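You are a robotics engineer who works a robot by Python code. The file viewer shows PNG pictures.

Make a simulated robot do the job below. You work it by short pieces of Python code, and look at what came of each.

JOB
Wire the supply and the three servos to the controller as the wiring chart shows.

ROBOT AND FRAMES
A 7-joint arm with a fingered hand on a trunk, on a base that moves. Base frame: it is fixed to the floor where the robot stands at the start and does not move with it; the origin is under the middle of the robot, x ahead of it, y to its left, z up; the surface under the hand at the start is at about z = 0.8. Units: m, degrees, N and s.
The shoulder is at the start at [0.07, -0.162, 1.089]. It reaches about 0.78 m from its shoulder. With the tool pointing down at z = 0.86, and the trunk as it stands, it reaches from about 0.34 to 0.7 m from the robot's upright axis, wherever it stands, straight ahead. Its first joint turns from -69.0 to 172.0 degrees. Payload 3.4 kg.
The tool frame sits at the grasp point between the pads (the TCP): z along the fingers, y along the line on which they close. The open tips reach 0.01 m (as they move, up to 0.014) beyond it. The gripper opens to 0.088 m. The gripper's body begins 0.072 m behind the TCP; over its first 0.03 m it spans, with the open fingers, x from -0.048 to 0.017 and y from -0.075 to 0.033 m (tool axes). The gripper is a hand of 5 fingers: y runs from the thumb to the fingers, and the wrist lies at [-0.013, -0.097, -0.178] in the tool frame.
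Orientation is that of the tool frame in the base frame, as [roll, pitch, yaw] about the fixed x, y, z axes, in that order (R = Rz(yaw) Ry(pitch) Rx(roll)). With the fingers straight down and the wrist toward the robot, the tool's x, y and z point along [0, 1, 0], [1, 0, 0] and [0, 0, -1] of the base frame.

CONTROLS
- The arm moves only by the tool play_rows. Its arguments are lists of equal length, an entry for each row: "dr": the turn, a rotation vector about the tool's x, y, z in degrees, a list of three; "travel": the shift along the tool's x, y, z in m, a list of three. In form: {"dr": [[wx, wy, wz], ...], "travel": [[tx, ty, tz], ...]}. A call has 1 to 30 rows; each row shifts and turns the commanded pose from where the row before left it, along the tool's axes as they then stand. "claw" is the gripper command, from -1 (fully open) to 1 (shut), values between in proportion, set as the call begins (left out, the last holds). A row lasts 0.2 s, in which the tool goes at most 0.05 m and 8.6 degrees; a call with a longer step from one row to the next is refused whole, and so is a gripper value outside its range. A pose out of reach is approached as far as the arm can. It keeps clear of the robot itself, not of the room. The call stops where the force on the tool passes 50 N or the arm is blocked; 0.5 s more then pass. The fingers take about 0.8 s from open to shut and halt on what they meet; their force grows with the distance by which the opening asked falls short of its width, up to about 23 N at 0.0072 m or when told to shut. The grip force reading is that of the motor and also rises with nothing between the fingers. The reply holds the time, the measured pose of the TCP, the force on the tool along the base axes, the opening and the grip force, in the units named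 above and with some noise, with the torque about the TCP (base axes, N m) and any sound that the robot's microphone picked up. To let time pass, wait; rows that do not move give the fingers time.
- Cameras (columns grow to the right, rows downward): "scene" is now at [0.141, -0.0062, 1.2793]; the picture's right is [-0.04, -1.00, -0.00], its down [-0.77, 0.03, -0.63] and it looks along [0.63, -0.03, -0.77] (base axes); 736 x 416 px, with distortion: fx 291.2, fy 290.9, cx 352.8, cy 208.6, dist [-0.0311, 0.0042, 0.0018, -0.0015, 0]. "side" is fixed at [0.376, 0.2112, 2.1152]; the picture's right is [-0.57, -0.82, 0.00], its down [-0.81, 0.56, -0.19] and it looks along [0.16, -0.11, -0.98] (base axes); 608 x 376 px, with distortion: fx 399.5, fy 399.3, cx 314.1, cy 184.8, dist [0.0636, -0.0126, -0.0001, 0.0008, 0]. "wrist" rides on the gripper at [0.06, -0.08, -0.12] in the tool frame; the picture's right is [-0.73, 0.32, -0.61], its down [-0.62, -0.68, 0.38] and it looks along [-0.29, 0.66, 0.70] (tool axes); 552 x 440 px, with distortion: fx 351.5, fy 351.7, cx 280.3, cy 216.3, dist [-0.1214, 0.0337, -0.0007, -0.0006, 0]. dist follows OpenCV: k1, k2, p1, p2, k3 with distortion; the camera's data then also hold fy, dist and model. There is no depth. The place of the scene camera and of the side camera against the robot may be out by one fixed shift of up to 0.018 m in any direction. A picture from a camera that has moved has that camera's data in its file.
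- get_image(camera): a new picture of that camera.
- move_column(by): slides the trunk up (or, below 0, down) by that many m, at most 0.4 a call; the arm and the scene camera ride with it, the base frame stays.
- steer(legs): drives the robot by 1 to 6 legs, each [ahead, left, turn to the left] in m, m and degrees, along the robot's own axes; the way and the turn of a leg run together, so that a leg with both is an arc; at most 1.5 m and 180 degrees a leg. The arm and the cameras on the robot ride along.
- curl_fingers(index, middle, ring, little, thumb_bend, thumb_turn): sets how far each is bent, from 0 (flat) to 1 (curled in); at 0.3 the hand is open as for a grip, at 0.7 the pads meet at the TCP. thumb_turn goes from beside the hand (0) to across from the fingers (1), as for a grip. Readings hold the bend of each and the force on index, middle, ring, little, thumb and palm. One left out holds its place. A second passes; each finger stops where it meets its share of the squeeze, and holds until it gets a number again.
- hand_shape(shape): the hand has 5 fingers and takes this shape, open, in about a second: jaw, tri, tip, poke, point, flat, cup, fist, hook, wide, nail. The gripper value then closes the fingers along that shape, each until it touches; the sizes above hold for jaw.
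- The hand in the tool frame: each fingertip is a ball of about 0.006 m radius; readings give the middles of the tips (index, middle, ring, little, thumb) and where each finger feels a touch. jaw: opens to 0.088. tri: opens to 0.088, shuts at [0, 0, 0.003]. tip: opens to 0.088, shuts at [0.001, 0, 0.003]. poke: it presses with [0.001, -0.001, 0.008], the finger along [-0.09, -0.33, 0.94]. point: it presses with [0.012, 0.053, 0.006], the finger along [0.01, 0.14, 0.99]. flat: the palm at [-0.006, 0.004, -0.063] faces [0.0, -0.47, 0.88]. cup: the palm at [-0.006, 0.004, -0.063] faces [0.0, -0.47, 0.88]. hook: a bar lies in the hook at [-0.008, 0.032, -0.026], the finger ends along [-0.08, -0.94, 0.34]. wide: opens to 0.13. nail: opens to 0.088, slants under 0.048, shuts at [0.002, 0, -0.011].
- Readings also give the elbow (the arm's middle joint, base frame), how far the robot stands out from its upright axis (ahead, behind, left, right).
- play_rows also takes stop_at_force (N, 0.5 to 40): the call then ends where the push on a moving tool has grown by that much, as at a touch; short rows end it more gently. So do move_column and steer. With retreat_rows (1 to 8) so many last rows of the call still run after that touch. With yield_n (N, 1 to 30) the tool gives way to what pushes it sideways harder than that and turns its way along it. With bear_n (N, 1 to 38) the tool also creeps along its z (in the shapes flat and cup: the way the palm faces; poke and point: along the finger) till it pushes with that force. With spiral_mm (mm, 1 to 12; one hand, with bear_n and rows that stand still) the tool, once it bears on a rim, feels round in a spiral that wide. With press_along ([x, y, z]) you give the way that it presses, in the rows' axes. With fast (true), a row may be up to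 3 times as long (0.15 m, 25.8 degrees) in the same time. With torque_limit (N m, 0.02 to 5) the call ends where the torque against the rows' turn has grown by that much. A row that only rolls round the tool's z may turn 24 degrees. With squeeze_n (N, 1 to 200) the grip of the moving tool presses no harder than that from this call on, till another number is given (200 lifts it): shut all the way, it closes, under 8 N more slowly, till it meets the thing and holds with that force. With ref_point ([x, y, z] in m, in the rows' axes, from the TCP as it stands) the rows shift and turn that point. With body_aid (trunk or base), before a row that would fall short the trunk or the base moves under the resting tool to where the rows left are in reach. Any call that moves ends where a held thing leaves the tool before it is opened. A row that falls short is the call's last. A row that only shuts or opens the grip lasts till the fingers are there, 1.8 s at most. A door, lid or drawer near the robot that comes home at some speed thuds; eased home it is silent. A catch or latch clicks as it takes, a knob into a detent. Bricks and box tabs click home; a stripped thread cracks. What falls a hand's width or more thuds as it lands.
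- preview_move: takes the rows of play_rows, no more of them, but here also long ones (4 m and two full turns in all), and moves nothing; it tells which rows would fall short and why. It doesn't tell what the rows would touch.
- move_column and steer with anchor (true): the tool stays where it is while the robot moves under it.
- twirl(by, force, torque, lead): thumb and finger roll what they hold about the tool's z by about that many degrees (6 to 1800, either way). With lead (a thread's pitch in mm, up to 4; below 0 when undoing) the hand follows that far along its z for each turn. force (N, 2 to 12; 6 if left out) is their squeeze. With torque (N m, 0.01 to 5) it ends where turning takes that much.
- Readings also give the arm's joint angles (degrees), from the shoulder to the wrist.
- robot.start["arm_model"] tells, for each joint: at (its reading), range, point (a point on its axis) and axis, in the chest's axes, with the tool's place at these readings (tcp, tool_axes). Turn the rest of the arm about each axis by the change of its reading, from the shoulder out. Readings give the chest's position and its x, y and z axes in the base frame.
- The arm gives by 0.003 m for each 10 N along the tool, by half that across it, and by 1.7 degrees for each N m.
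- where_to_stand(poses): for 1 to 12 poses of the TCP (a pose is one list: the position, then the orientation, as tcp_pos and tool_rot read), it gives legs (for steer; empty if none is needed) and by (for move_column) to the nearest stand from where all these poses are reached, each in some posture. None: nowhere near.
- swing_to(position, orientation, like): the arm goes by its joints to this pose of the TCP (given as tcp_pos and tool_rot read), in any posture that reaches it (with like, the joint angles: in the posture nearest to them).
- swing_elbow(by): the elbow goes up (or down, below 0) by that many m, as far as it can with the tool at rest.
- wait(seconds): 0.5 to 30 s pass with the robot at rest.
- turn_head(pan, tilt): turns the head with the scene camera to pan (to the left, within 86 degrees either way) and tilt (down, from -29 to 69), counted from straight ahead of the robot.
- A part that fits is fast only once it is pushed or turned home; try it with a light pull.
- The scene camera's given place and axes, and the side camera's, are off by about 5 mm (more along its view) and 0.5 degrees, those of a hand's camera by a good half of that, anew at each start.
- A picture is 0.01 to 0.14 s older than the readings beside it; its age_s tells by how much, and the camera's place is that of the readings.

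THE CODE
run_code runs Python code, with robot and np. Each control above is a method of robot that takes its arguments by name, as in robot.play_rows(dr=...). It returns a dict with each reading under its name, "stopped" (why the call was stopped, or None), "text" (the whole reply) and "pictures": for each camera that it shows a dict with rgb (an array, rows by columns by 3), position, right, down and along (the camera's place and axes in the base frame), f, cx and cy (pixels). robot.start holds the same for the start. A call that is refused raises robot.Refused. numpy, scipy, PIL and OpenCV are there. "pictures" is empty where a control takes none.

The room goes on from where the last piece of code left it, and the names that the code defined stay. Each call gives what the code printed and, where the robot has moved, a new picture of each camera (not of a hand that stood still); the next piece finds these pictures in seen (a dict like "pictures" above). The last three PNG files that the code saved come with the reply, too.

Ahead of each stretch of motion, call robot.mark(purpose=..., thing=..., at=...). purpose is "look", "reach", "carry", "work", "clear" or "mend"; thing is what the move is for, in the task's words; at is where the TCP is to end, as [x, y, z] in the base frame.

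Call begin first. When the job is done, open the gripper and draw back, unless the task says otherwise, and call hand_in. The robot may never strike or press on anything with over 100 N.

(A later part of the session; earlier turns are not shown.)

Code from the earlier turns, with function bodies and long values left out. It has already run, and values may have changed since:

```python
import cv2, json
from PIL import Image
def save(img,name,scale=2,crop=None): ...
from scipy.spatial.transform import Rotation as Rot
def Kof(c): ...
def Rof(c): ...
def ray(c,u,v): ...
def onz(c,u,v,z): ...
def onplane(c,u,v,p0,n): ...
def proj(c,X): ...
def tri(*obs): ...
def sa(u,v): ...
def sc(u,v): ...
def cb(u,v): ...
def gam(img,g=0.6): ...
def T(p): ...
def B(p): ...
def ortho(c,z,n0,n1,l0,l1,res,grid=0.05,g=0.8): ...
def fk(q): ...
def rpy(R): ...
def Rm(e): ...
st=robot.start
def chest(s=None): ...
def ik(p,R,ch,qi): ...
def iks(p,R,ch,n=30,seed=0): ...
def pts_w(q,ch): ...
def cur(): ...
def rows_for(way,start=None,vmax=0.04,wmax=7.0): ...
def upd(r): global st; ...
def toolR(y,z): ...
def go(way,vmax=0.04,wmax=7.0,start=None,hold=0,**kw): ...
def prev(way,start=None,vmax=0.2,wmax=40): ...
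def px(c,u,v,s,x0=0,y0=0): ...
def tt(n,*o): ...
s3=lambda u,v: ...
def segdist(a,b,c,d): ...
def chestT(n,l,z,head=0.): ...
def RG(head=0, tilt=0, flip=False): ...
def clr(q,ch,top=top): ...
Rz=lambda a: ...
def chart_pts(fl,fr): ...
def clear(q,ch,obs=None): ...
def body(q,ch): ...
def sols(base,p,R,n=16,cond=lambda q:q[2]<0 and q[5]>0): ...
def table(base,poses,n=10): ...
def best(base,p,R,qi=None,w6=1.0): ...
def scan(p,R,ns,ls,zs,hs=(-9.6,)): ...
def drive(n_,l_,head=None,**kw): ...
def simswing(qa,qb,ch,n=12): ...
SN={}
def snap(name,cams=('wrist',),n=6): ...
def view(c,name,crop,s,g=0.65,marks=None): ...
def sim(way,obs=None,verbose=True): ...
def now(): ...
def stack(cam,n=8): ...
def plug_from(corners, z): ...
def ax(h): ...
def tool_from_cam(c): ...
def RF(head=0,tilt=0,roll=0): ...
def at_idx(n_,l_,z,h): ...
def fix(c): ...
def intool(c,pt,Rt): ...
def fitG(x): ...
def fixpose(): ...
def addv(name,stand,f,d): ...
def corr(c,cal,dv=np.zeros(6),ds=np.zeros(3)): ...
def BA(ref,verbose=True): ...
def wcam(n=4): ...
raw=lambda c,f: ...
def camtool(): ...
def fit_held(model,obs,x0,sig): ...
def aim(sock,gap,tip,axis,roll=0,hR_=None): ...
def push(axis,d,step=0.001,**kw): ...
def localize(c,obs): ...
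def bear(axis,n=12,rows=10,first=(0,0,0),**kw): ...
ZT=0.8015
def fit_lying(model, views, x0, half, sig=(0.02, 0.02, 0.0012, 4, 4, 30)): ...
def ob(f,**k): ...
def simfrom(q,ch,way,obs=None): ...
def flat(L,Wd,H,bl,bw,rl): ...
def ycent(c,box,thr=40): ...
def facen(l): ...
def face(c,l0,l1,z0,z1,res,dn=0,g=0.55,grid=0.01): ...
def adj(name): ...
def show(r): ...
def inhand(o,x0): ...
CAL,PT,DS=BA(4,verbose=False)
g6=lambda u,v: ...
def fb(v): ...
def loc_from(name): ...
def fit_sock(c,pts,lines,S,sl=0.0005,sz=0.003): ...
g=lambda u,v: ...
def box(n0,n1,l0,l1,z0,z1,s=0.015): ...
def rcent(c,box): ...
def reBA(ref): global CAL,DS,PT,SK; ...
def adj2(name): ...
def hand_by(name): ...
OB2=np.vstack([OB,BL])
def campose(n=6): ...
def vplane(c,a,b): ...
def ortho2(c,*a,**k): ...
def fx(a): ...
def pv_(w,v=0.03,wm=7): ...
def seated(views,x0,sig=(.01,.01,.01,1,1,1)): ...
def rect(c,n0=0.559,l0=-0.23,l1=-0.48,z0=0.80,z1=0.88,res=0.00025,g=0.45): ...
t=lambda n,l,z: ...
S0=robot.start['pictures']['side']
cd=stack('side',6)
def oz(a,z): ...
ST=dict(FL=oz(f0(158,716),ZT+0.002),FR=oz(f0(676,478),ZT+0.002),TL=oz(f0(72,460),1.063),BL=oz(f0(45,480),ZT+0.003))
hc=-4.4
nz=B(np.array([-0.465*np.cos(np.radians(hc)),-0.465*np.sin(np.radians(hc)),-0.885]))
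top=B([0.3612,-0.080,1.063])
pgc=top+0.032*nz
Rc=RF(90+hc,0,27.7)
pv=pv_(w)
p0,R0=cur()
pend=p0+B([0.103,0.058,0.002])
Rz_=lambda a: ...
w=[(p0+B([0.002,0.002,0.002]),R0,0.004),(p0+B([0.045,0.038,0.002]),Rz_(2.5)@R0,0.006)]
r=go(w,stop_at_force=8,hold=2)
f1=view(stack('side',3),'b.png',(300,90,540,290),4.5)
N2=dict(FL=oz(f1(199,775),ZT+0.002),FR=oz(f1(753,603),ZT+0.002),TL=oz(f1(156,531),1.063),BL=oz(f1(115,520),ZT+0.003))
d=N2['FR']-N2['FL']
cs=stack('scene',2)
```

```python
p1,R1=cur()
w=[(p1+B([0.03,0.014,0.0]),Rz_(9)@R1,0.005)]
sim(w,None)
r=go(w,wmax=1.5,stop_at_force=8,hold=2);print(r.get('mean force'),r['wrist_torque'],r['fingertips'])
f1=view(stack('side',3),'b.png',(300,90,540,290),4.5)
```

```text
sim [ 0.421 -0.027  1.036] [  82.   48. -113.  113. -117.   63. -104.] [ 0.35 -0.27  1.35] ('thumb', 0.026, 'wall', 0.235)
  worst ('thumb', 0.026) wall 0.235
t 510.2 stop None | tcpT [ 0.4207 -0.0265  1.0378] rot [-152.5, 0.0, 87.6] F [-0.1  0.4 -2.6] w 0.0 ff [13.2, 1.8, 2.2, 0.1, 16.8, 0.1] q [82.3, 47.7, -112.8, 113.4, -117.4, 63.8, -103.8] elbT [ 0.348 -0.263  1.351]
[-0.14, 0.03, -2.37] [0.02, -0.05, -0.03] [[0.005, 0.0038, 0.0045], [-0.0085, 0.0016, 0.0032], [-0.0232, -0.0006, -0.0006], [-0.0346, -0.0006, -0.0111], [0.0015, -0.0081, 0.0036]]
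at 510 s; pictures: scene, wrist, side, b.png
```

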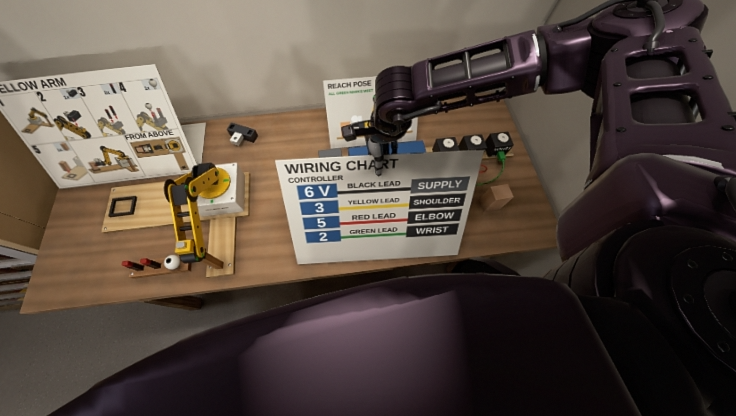

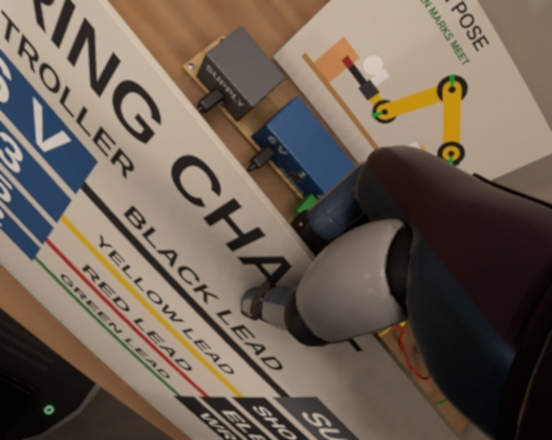

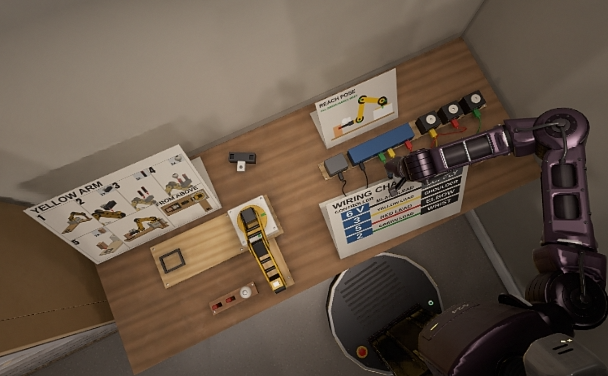

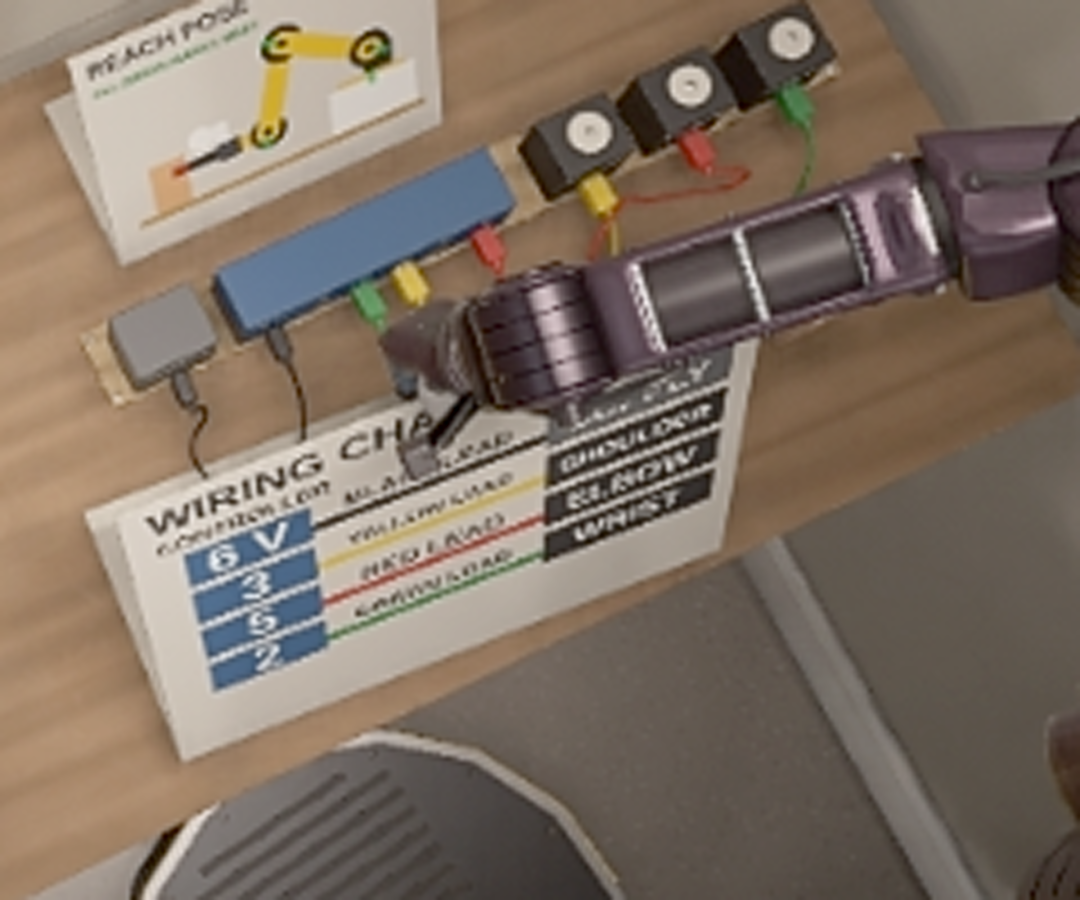

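```python
N2=dict(FL=oz(f1(186,762),ZT+0.002),FR=oz(f1(721,549),ZT+0.002),TL=oz(f1(117,516),1.063),BL=oz(f1(84,511),ZT+0.003));print(N2)
d=N2['FR']-N2['FL'];print(np.degrees(np.arctan2(d[0],-d[1])),np.linalg.norm(d))
for k in N2: print(k,N2[k]-ST[k])
print('front mid',(N2['FL']+N2['FR'])/2-(ST['FL']+ST['FR'])/2)
f2=view(stack('side',8),'a.png',(310,150,400,230),11)
c=wcam(3);Image.fromarray(gam(c['rgb'],0.7)).resize((1104,880),Image.BICUBIC).save('w.png')
```

```text
{'FL': array([0.2954, 0.1871, 0.8035]), 'FR': array([ 0.2699, -0.2319,  0.8035]), 'TL': array([0.4456, 0.1786, 1.063 ]), 'BL': array([0.4903, 0.1762, 0.8045])}
-3.482679123742356 0.4197752374783439
FL [-0.0377 -0.0041  0.    ]
FR [-0.0596 -0.0039  0.    ]
TL [-0.0417 -0.0099  0.    ]
BL [-0.0331 -0.0164  0.    ]
front mid [-0.0487 -0.004   0.    ]
at 510 s; pictures: a.png, w.png
```

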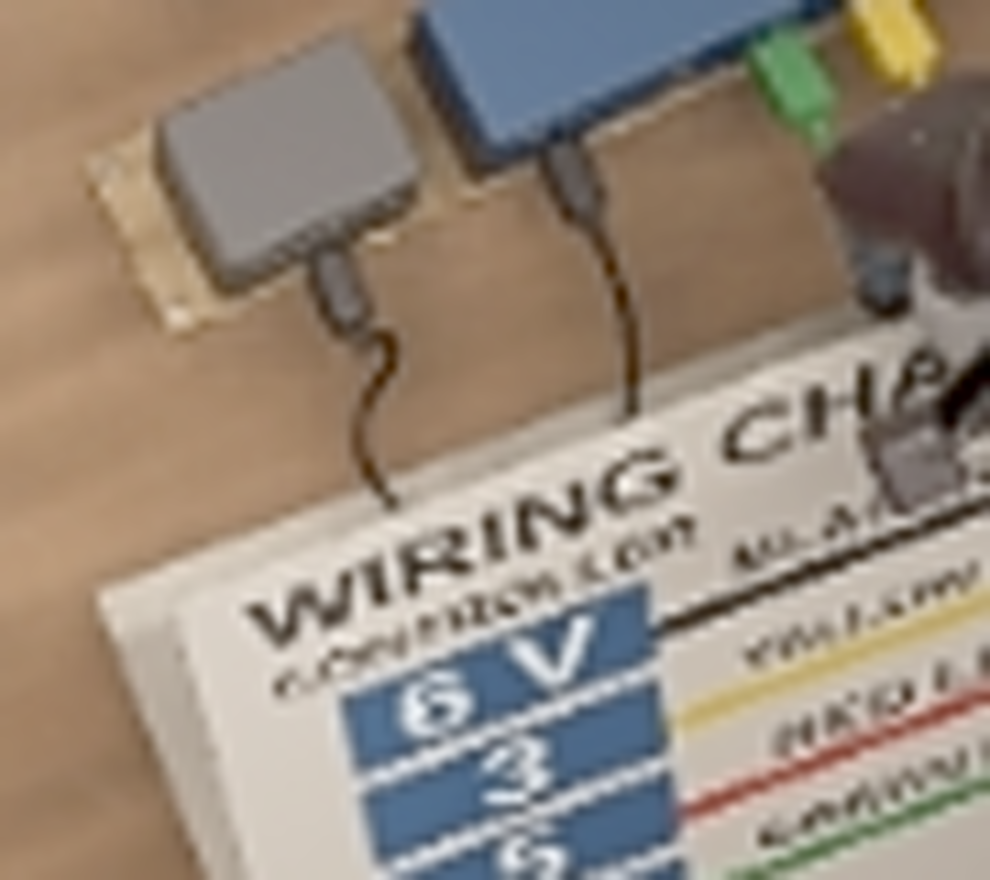

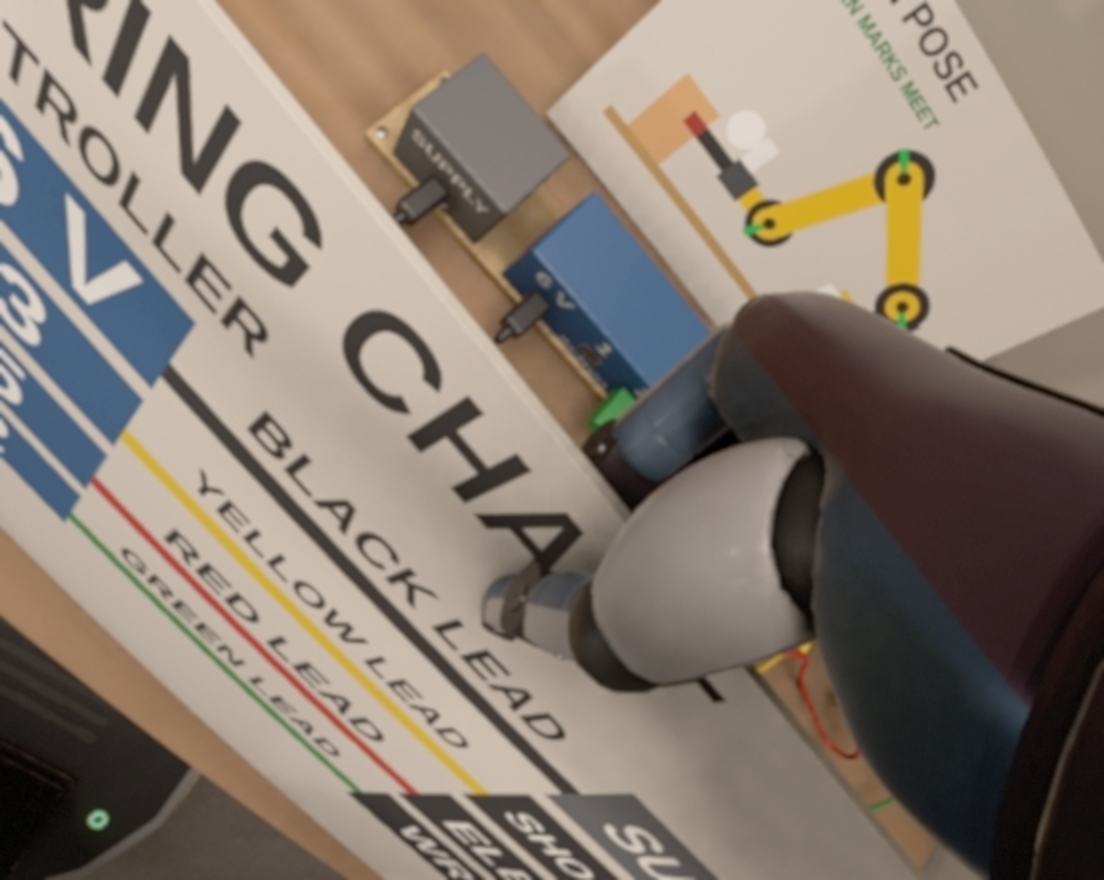

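```python
p1,R1=cur()
w=[(p1+B([0.024,0.008,0.0]),Rz_(3)@R1,0.005),(p1+B([0.025,0.008,-0.0025]),Rz_(3)@R1,0.002)]
r=go(w,wmax=1.5,stop_at_force=6,hold=2);print(r.get('mean force'),r['wrist_torque'],r['fingertips'])
f1=view(stack('side',3),'b.png',(300,90,540,290),4.5)
```

```text
t 512.4 stop stopped in row 8: the force on the tool changed by as much as was asked; the commanded pose now lies on the row's line, as far along as the tool got | tcpT [ 0.4444 -0.0184  1.0386] rot [-152.1, 0.0, 90.4] F [-0.9  0.3 -1.5] w 0.0 ff [14.3, 1.8, 0.9, 0.0, 16.7, 0.0] q [82.8, 44.7, -111.9, 107.1, -113.1, 62.7, -110.9] elbT [ 0.356 -0.248  1.352]
None [-0.02, 0.02, -0.07] [[0.0041, 0.0034, 0.0035], [-0.0085, 0.0016, 0.0032], [-0.0232, -0.0006, -0.0006], [-0.0346, -0.0006, -0.0111], [-0.0005, -0.0066, 0.0038]]
at 513 s; pictures: scene, wrist, side, b.png
```

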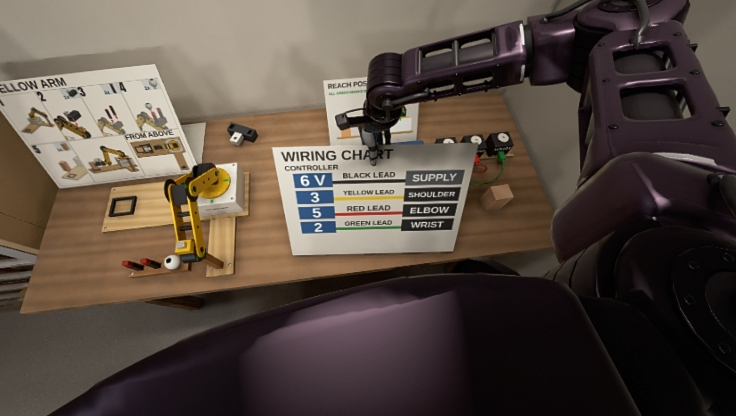

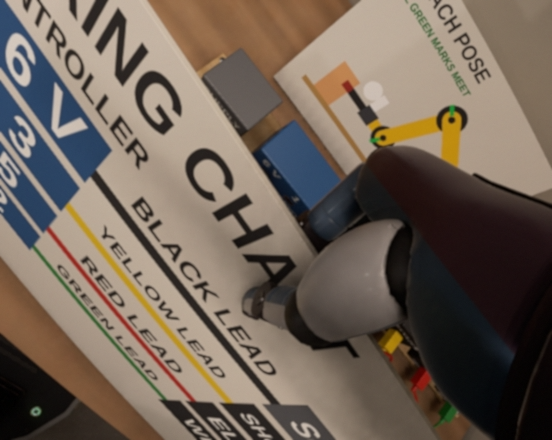

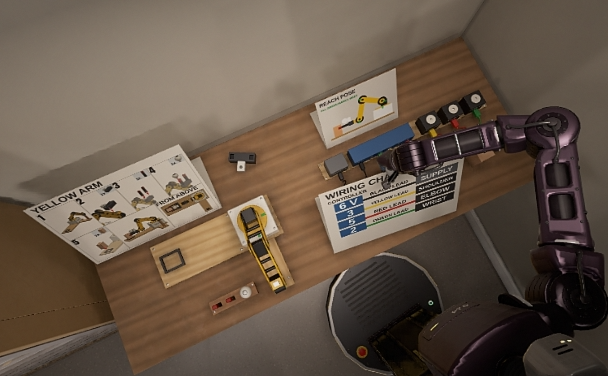

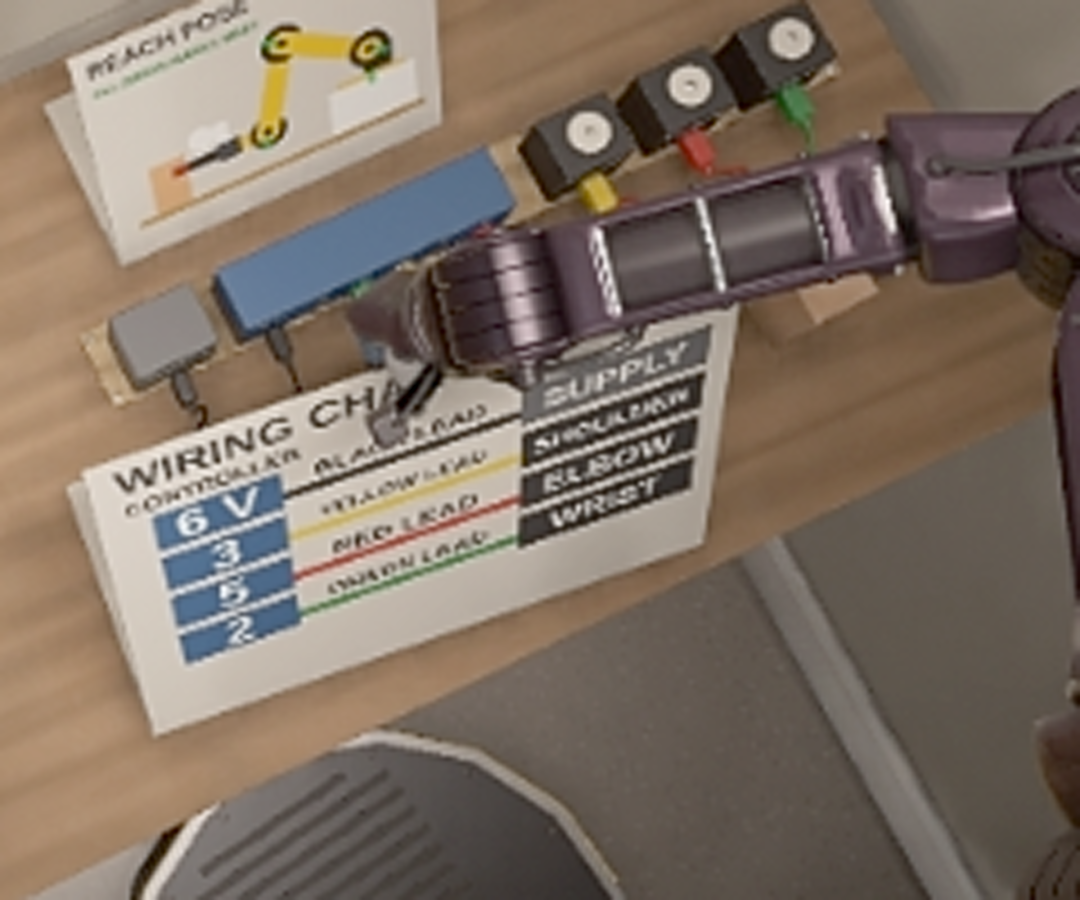

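```python
N2=dict(FL=oz(f1(157,736),ZT+0.002),FR=oz(f1(704,542),ZT+0.002),TL=oz(f1(81,472),1.063),BL=oz(f1(66,487),ZT+0.003));print(N2)
d=N2['FR']-N2['FL'];print(np.degrees(np.arctan2(d[0],-d[1])),np.linalg.norm(d))
for k in N2: print(k,N2[k]-ST[k])
print('front mid',(N2['FL']+N2['FR'])/2-(ST['FL']+ST['FR'])/2)
print(st['text'])
```

```text
{'FL': array([0.3206, 0.198 , 0.8035]), 'FR': array([ 0.2795, -0.2234,  0.8035]), 'TL': array([0.4785, 0.1867, 1.063 ]), 'BL': array([0.5121, 0.1807, 0.8045])}
-5.570555319257586 0.423399539442357
FL [-0.0125  0.0068  0.    ]
FR [-0.05    0.0046  0.    ]
TL [-0.0088 -0.0018  0.    ]
BL [-0.0113 -0.0119  0.    ]
front mid [-0.0312  0.0057  0.    ]
clock: 512.4
tcp_pos: [0.435, -0.0926, 1.0386]
tool_rot: [-152.1, 0.0, 90.4]
wrist_force: [-0.8, 0.4, -1.5]
wrist_torque: [-0.02, 0.02, -0.07]
width: 0.0
finger_force: 17.3
shape: jaw
bend: [0.68, 0.71, 0.72, 0.72, 0.7, 1.0]
finger forces: [14.3, 1.8, 0.9, 0.0, 16.7, 0.0]
fingertips: [[0.0041, 0.0034, 0.0035], [-0.0085, 0.0016, 0.0032], [-0.0232, -0.0006, -0.0006], [-0.0346, -0.0006, -0.0111], [-0.0005, -0.0066, 0.0038]]
touch: [[0.0047, 0.0001, 0.0026], [-0.0083, -0.0029, 0.003], [-0.0211, -0.0062, -0.0008], -, [-0.0007, -0.0037, 0.003]]
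joint angles: [82.8, 44.7, -111.9, 107.1, -113.1, 62.7, -110.9]
elbow: [0.3095, -0.3042, 1.3523]
joints allow a turn about the tool's z of: [80.0, -30.0]
trunk travel left (down, up): [-0.88, 0.06]
robot x, y, heading: [0.0095, 0.0573, -0.7]
stands out: [0.494, 0.261, 0.261, 0.434]
chest position: [0.0097, 0.0555, 1.3939]
chest axes: [[0.9999, -0.0139, -0.0008], [0.0139, 0.9999, 0.0017], [0.0007, -0.0017, 1.0]]
head pan, tilt: [-15.0, 66.0]
stopped in row 8: the force on the tool changed by as much as was asked; the commanded pose now lies on the row's line, as far along as the tool got
at 513 s; pictures: none, as the robot has not moved
```

```python
p1,R1=cur()
pu=p1-0.085*R1[:,2]
robot.mark(purpose='clear',thing='wiring chart',at=pu.tolist())
r=go([(p1+[0,0,-0.0025],R1,0.002)],hold=1)
r=robot.play_rows(dr=[[0,0,0]]*2,travel=[[0,0,0]]*2,claw=-0.1);upd(r)
p1,R1=cur()
r=go([(p1-0.085*R1[:,2]+B([0,-0.01,0]),Rz_(-10)@R1,0.02)])
snap('c2');c=SN['c2']['wrist'];Image.fromarray(gam(c['rgb'],0.7)).resize((1104,880),Image.BICUBIC).save('w.png')
f1=view(stack('side',4),'b.png',(300,90,540,290),4.5)
```

```text
t 513.5 stop None | tcpT [ 0.4448 -0.0196  1.0366] rot [-152.1, 0.1, 90.5] F [-1.2 -1.4  0.9] w 0.0 ff [15.3, 1.6, 0.6, 0.0, 18.0, 0.1] q [82.6, 44.6, -111.9, 106.9, -113.4, 62.5, -110.8] elbT [ 0.353 -0.249  1.352]
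t 515.0 stop None | tcpT [ 0.4442 -0.0172  1.0362] rot [-152.1, 0.1, 90.6] F [-0.2  0.2 -0.3] w 0.0478 ff [0.0, 0.1, 0.1, 0.0, 0.1, 0.0] q [82.5, 44.5, -111.9, 106.8, -113.4, 62.4, -111.0] elbT [ 0.353 -0.249  1.352]
t 516.4 stop None | tcpT [ 0.4837 -0.0214  1.1105] rot [-152.3, -0.1, 80.7] F [ 0.3 -0.1 -0.2] w 0.048 ff [0.1, 0.1, 0.0, 0.1, 0.0, 0.0] q [90.3, 45.6, -106.6, 103.7, -102.9, 70.5, -110.1] elbT [ 0.359 -0.252  1.387]
at 516 s; pictures: scene, wrist, side, w.png, b.png
```

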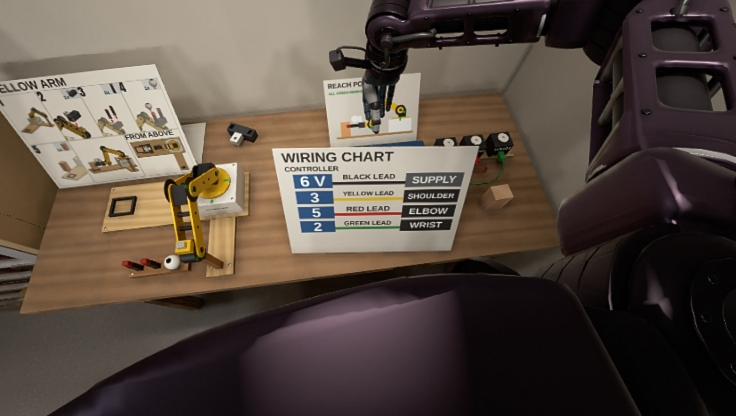

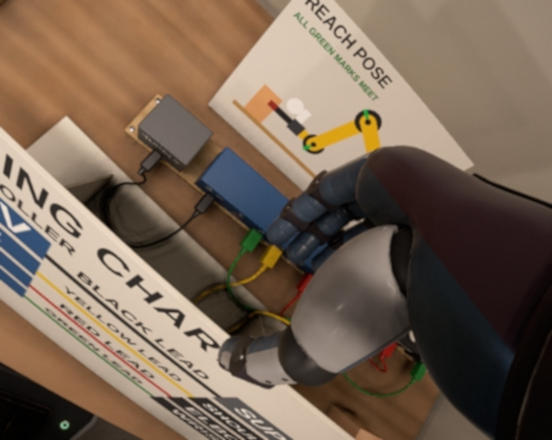

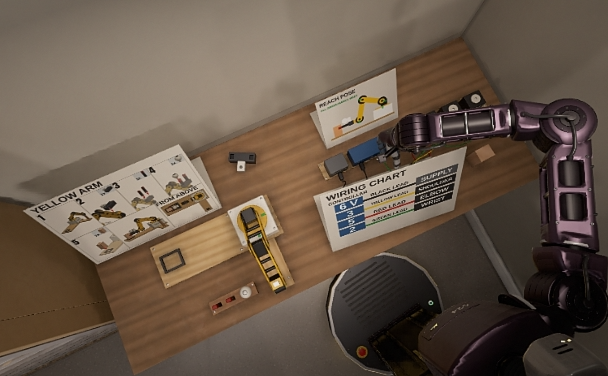

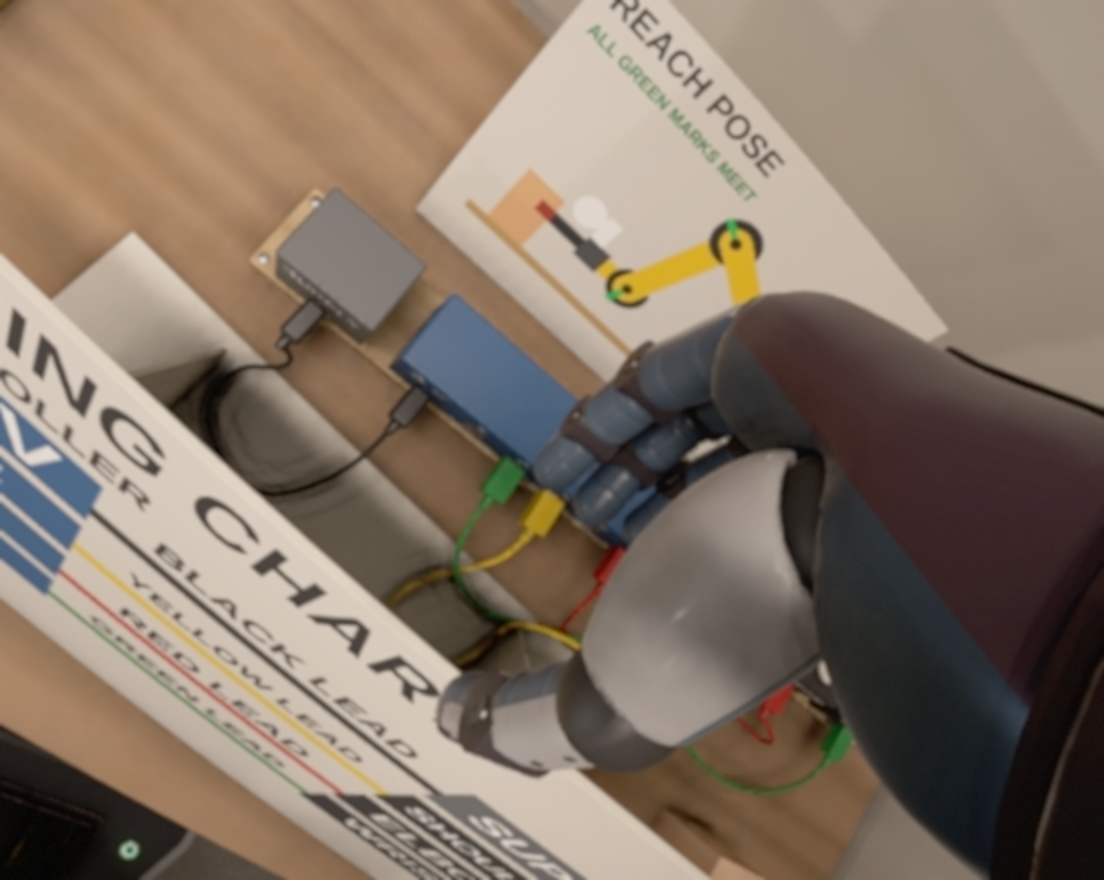

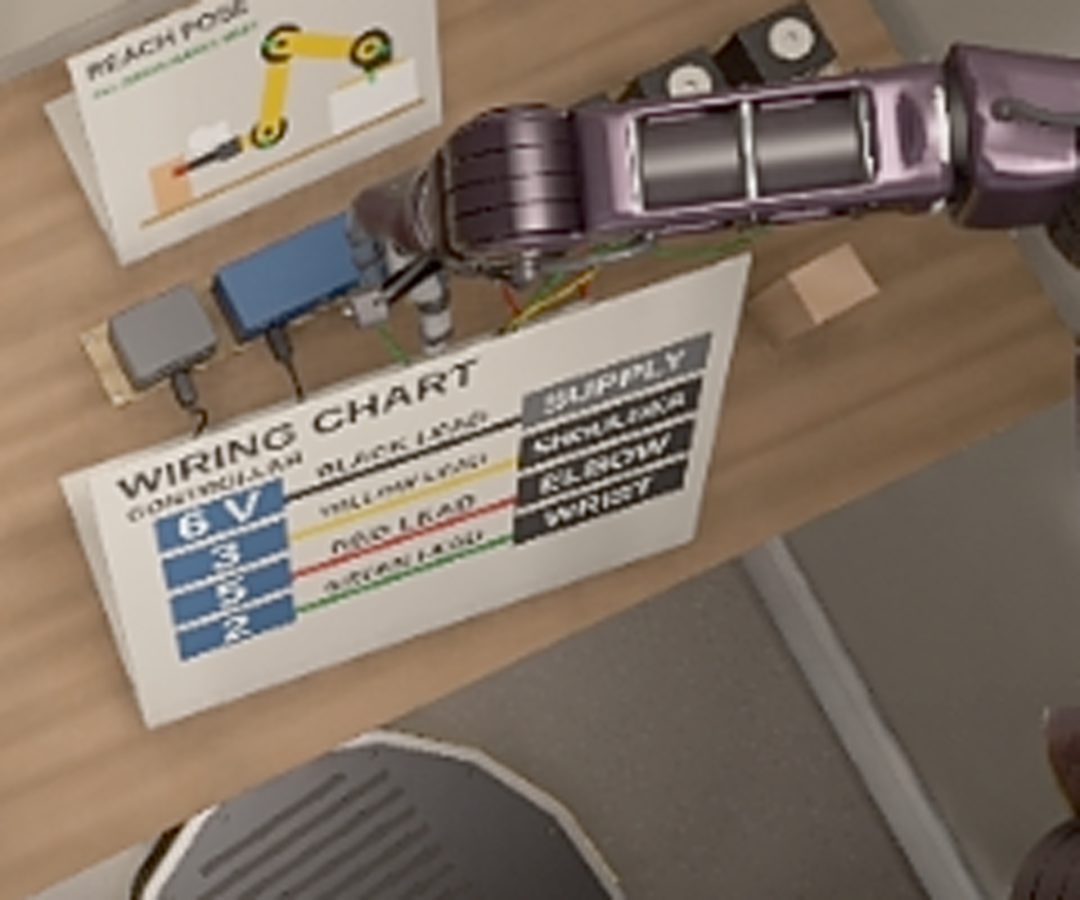

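```python
N2=dict(FL=oz(f1(148,729),ZT+0.002),FR=oz(f1(693,538),ZT+0.002),TL=oz(f1(89,476),1.063),BL=oz(f1(59,477),ZT+0.003),TR=oz(f1(751,252),1.063));print(N2)
d=N2['FR']-N2['FL'];print(np.degrees(np.arctan2(d[0],-d[1])),np.linalg.norm(d))
for k in ST: print(k,N2[k]-ST[k])
print('front mid',(N2['FL']+N2['FR'])/2-(ST['FL']+ST['FR'])/2)
TR0=ST['TL']+(ST['FR']-ST['FL']);print('TR',N2['TR']-TR0,'top mid',(N2['TL']+N2['TR'])/2-(ST['TL']+TR0)/2)
cc=corr(SN['c2']['wrist'],CAL);f=view(cc,'a.png',(170,210,450,410),4,g=0.55)
```

```text
{'FL': array([0.3278, 0.2017, 0.8035]), 'FR': array([ 0.2854, -0.2177,  0.8035]), 'TL': array([0.4743, 0.1834, 1.063 ]), 'BL': array([0.5211, 0.1822, 0.8045]), 'TR': array([ 0.4301, -0.2358,  1.063 ])}
-5.77280645120445 0.42153780376141825
FL [-0.0053  0.0105  0.    ]
FR [-0.0441  0.0103  0.    ]
TL [-0.013  -0.0051  0.    ]
BL [-0.0023 -0.0104  0.    ]
front mid [-0.0247  0.0104  0.    ]
TR [-0.0536 -0.0051  0.    ] top mid [-0.0333 -0.0051  0.    ]
at 516 s; pictures: a.png
```

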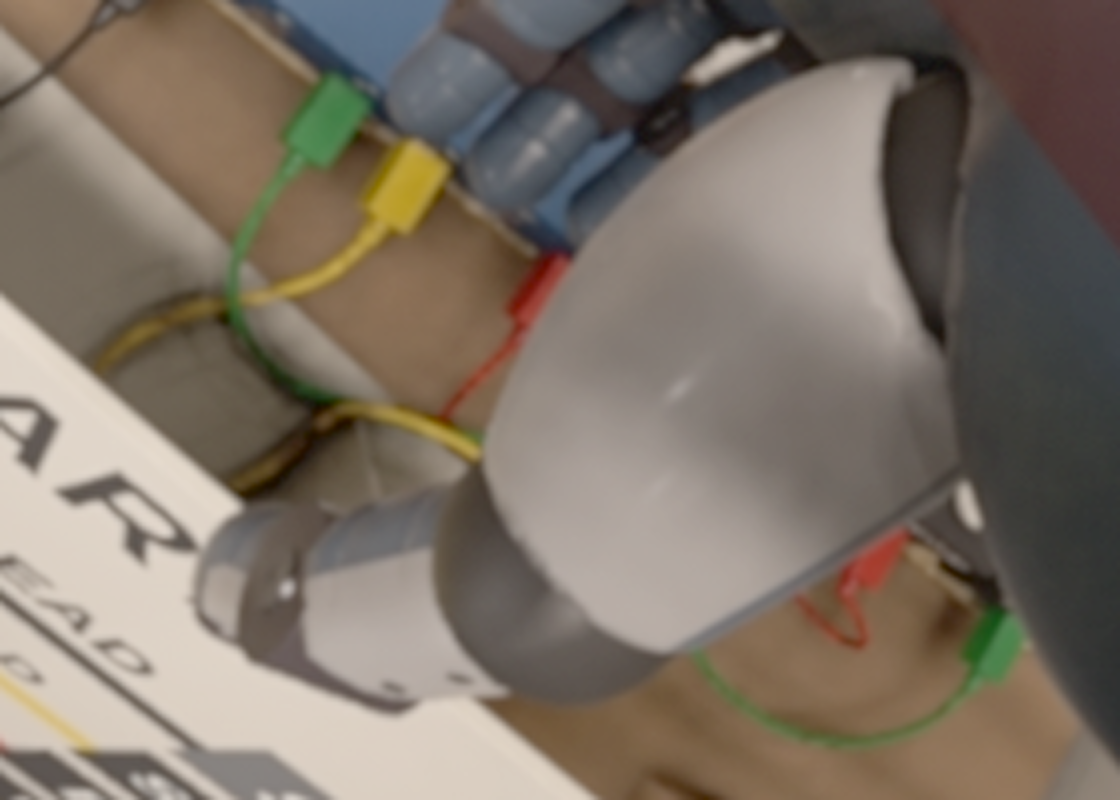

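```python
w=[(B([0.48,-0.04,1.17]),RF(88,0,30),0.03),(B([0.40,-0.10,1.24]),RF(85,0,35),0.035)]
sim(w,None);pv=pv_(w)
if pv['text'].startswith('every row'):
    robot.mark(purpose='clear',thing='wiring chart',at=w[-1][0].tolist())
    r=go(w,claw=-1)
    cd2=stack('side',8)
    view(cd,'a.png',(310,80,500,200),6);view(cd2,'b.png',(310,80,500,200),6)
    Image.fromarray(gam(stack('wrist',4)['rgb'],0.7)).resize((1104,880),Image.BICUBIC).save('w.png')
```

```text
Traceback (most recent call last):
  File "code247", line 2, in <module>
    sim(w,None);pv=pv_(w)
    ~~~^^^^^^^^
  File "code24", line 8, in sim
    q,e=ik(p+(p1-p)*i/n,R@Rot.from_rotvec(rv*i/n).as_matrix(),ch,q);c=clear(q,ch,obs)
        ~~^^^^^^^^^^^^^^^^^^^^^^^^^^^^^^^^^^^^^^^^^^^^^^^^^^^^^^^^^
  File "code5", line 21, in ik
    r=least_squares(f,np.clip(qi,JR[:,0]+.1,JR[:,1]-.1),bounds=(JR[:,0],JR[:,1]))
  File "code5", line 20, in f
    a,b,_=fk(q);return np.r_[(a-pl)*100,Rot.from_matrix(b@Rl.T).as_rotvec()*20,(q-qi)*2e-4]
                                        ~~~~~~~~~~~~~~~^^^^^^^^
ValueError: Expected `matrix` to have shape (3, 3) or (N, 3, 3), got (3,)
at 516 s; pictures: none, as the robot has not moved
```

```python
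M=np.array(robot.start['arm_model']['tool_axes'])
for cand in (M,M.T):
    TR0=cand;a,b,_=fk(np.array(st['joint angles']));ch=chest();print(np.degrees(np.linalg.norm(Rot.from_matrix((ch[1]@b).T@cur()[1]).as_rotvec())),ch[1]@a+ch[0]-cur()[0])
TR0=M.T
```

```text
0.2123465884207252 [-0.0007  0.001   0.0004]
0.07755261892347173 [-0.0007  0.001   0.0004]
at 516 s; pictures: none, as the robot has not moved
```

```python
w=[(B([0.48,-0.04,1.17]),RF(88,0,30),0.03),(B([0.40,-0.10,1.24]),RF(85,0,35),0.035)]
sim(w,None);pv=pv_(w)
if pv['text'].startswith('every row'):
    robot.mark(purpose='clear',thing='wiring chart',at=w[-1][0].tolist())
    r=go(w,claw=-1)
    cd2=stack('side',8)
    view(cd,'a.png',(310,80,500,200),6);view(cd2,'b.png',(310,80,500,200),6)
    Image.fromarray(gam(stack('wrist',4)['rgb'],0.7)).resize((1104,880),Image.BICUBIC).save('w.png')
```

```text
sim [ 0.48 -0.04  1.17] [  97.   50. -104.  105.  -94.   78. -113.] [ 0.34 -0.27  1.41] ('thumb', 0.144, 'wall', 0.229)
  sim [ 0.4  -0.1   1.24] [ 124.   63. -122.  121.  -79.   81. -113.] [ 0.27 -0.33  1.47] ('fing', 0.161, 'wall', 0.17)
  worst ('thumb', 0.122) wall 0.17
8 every row is in reach
t 518.3 stop None | tcpT [ 0.4    -0.102   1.2412] rot [-145.1, -0.1, 75.2] F [-0.3  0.2  0.1] w 0.0858 ff [0.1, 0.0, 0.0, 0.0, 0.0, 0.0] q [129.8, 62.0, -126.8, 121.3, -77.3, 79.8, -113.4] elbT [ 0.269 -0.326  1.48 ]
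at 518 s; pictures: scene, wrist, side, a.png, b.png, w.png
```

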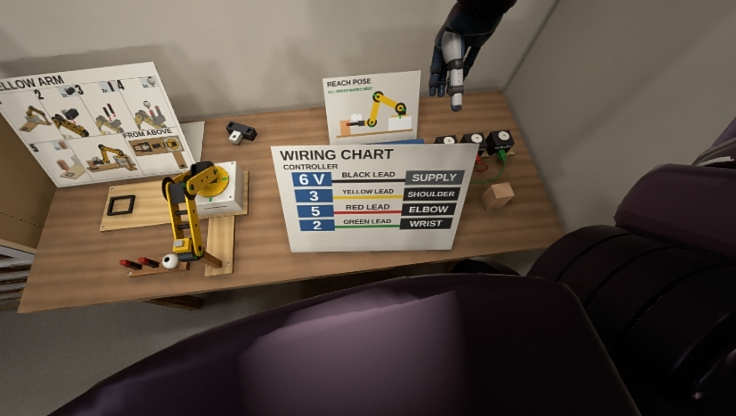

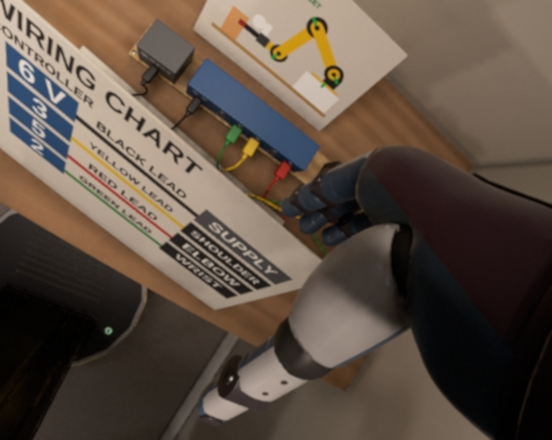

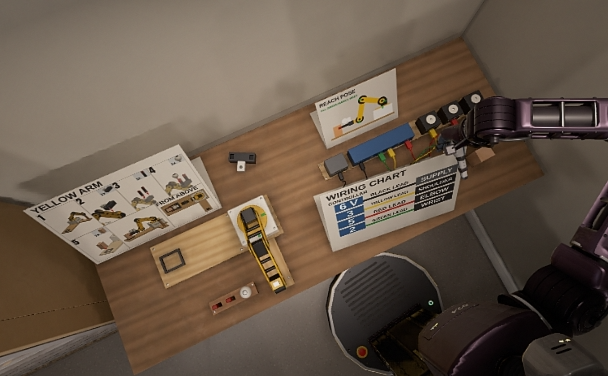

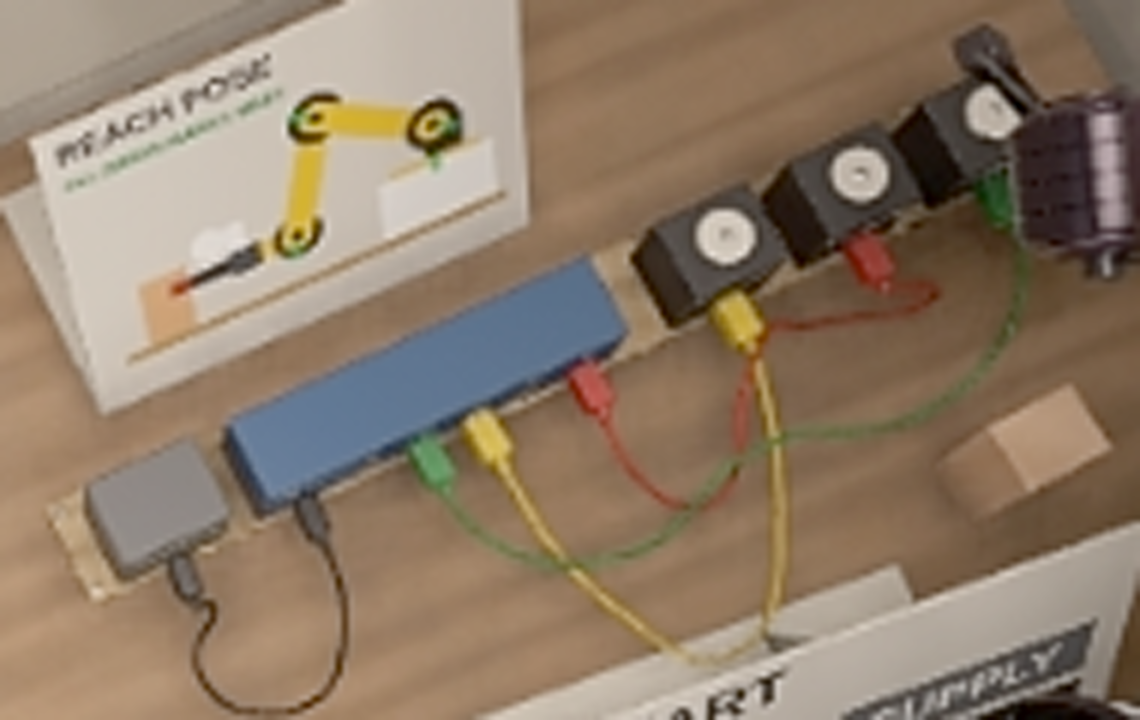

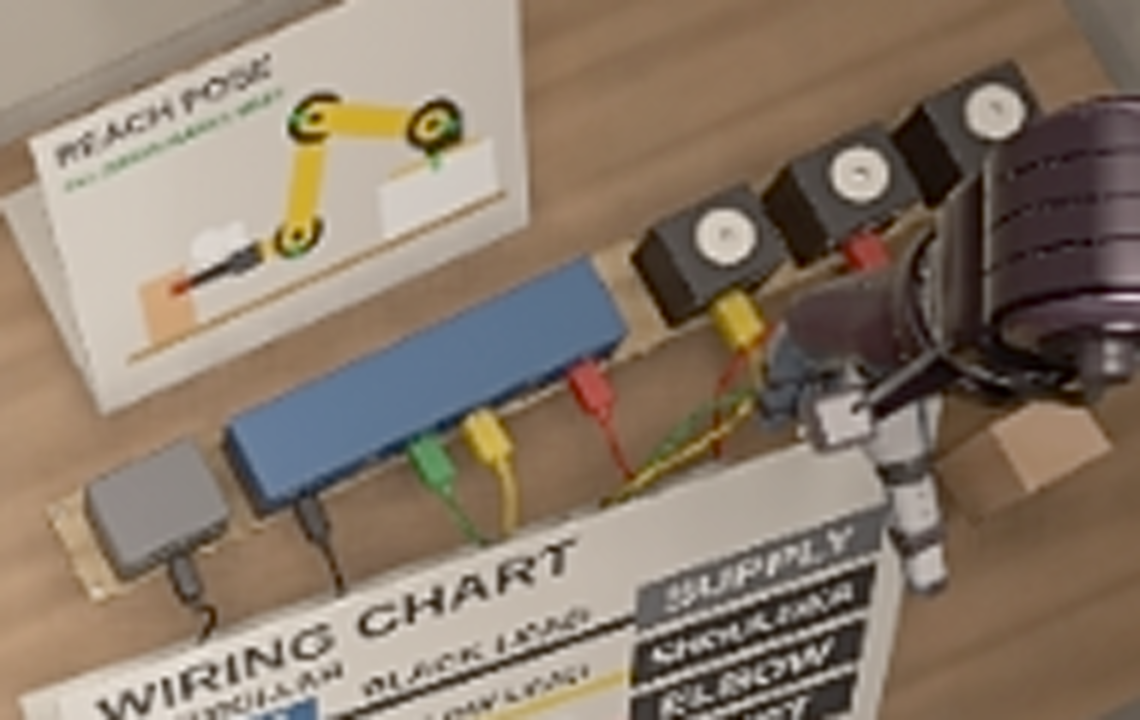

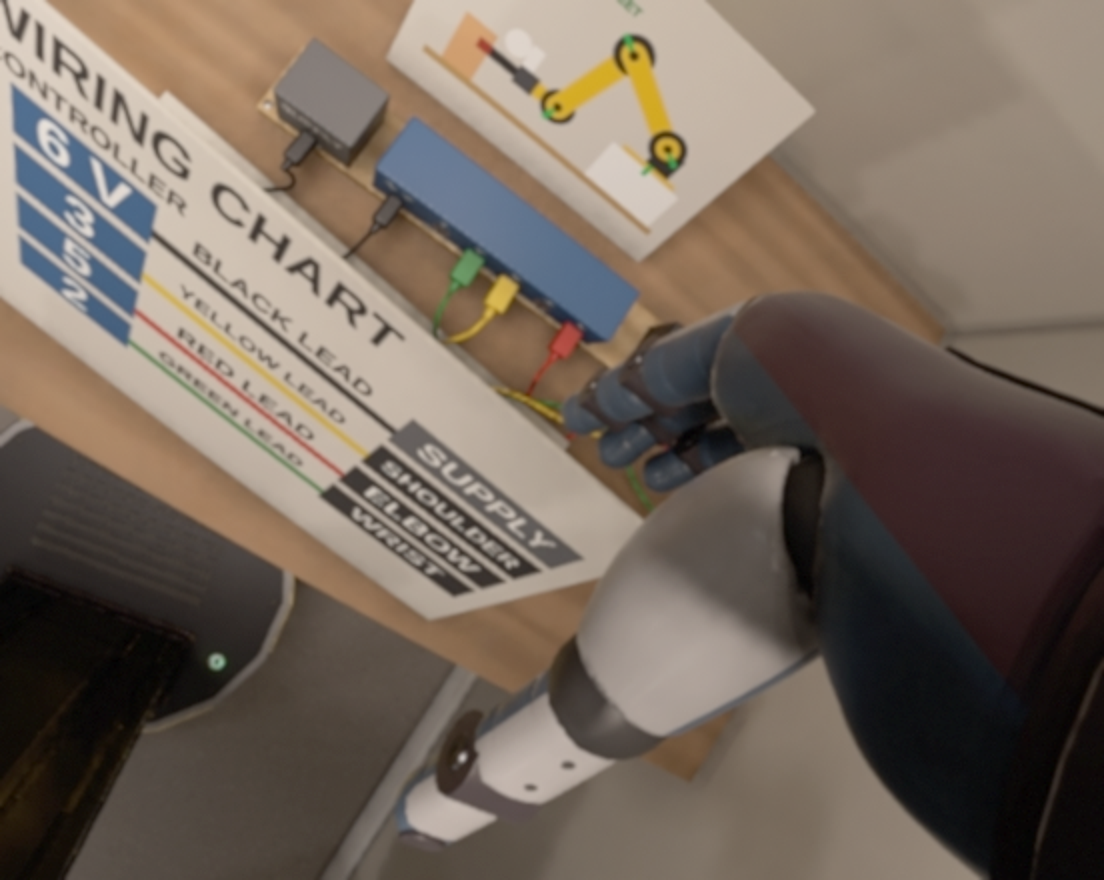

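```python
view(stack('scene',10),'a.png',(420,120,540,220),9,g=0.55)
a=cv2.GaussianBlur(S0['rgb'].astype(np.float32),(0,0),0.7);b=cv2.GaussianBlur(cd2['rgb'].astype(np.float32),(0,0),0.7)
b*=np.median(a,axis=(0,1))/np.median(b,axis=(0,1))
dif=np.clip(128+2*(b-a),0,255).astype(np.uint8)
Image.fromarray(dif).resize((1216,752),Image.BICUBIC).save('d.png')
view(robot.start['pictures']['scene'],'s.png',(0,0,736,416),1.6)
```

```text
at 518 s; pictures: a.png, d.png, s.png
```

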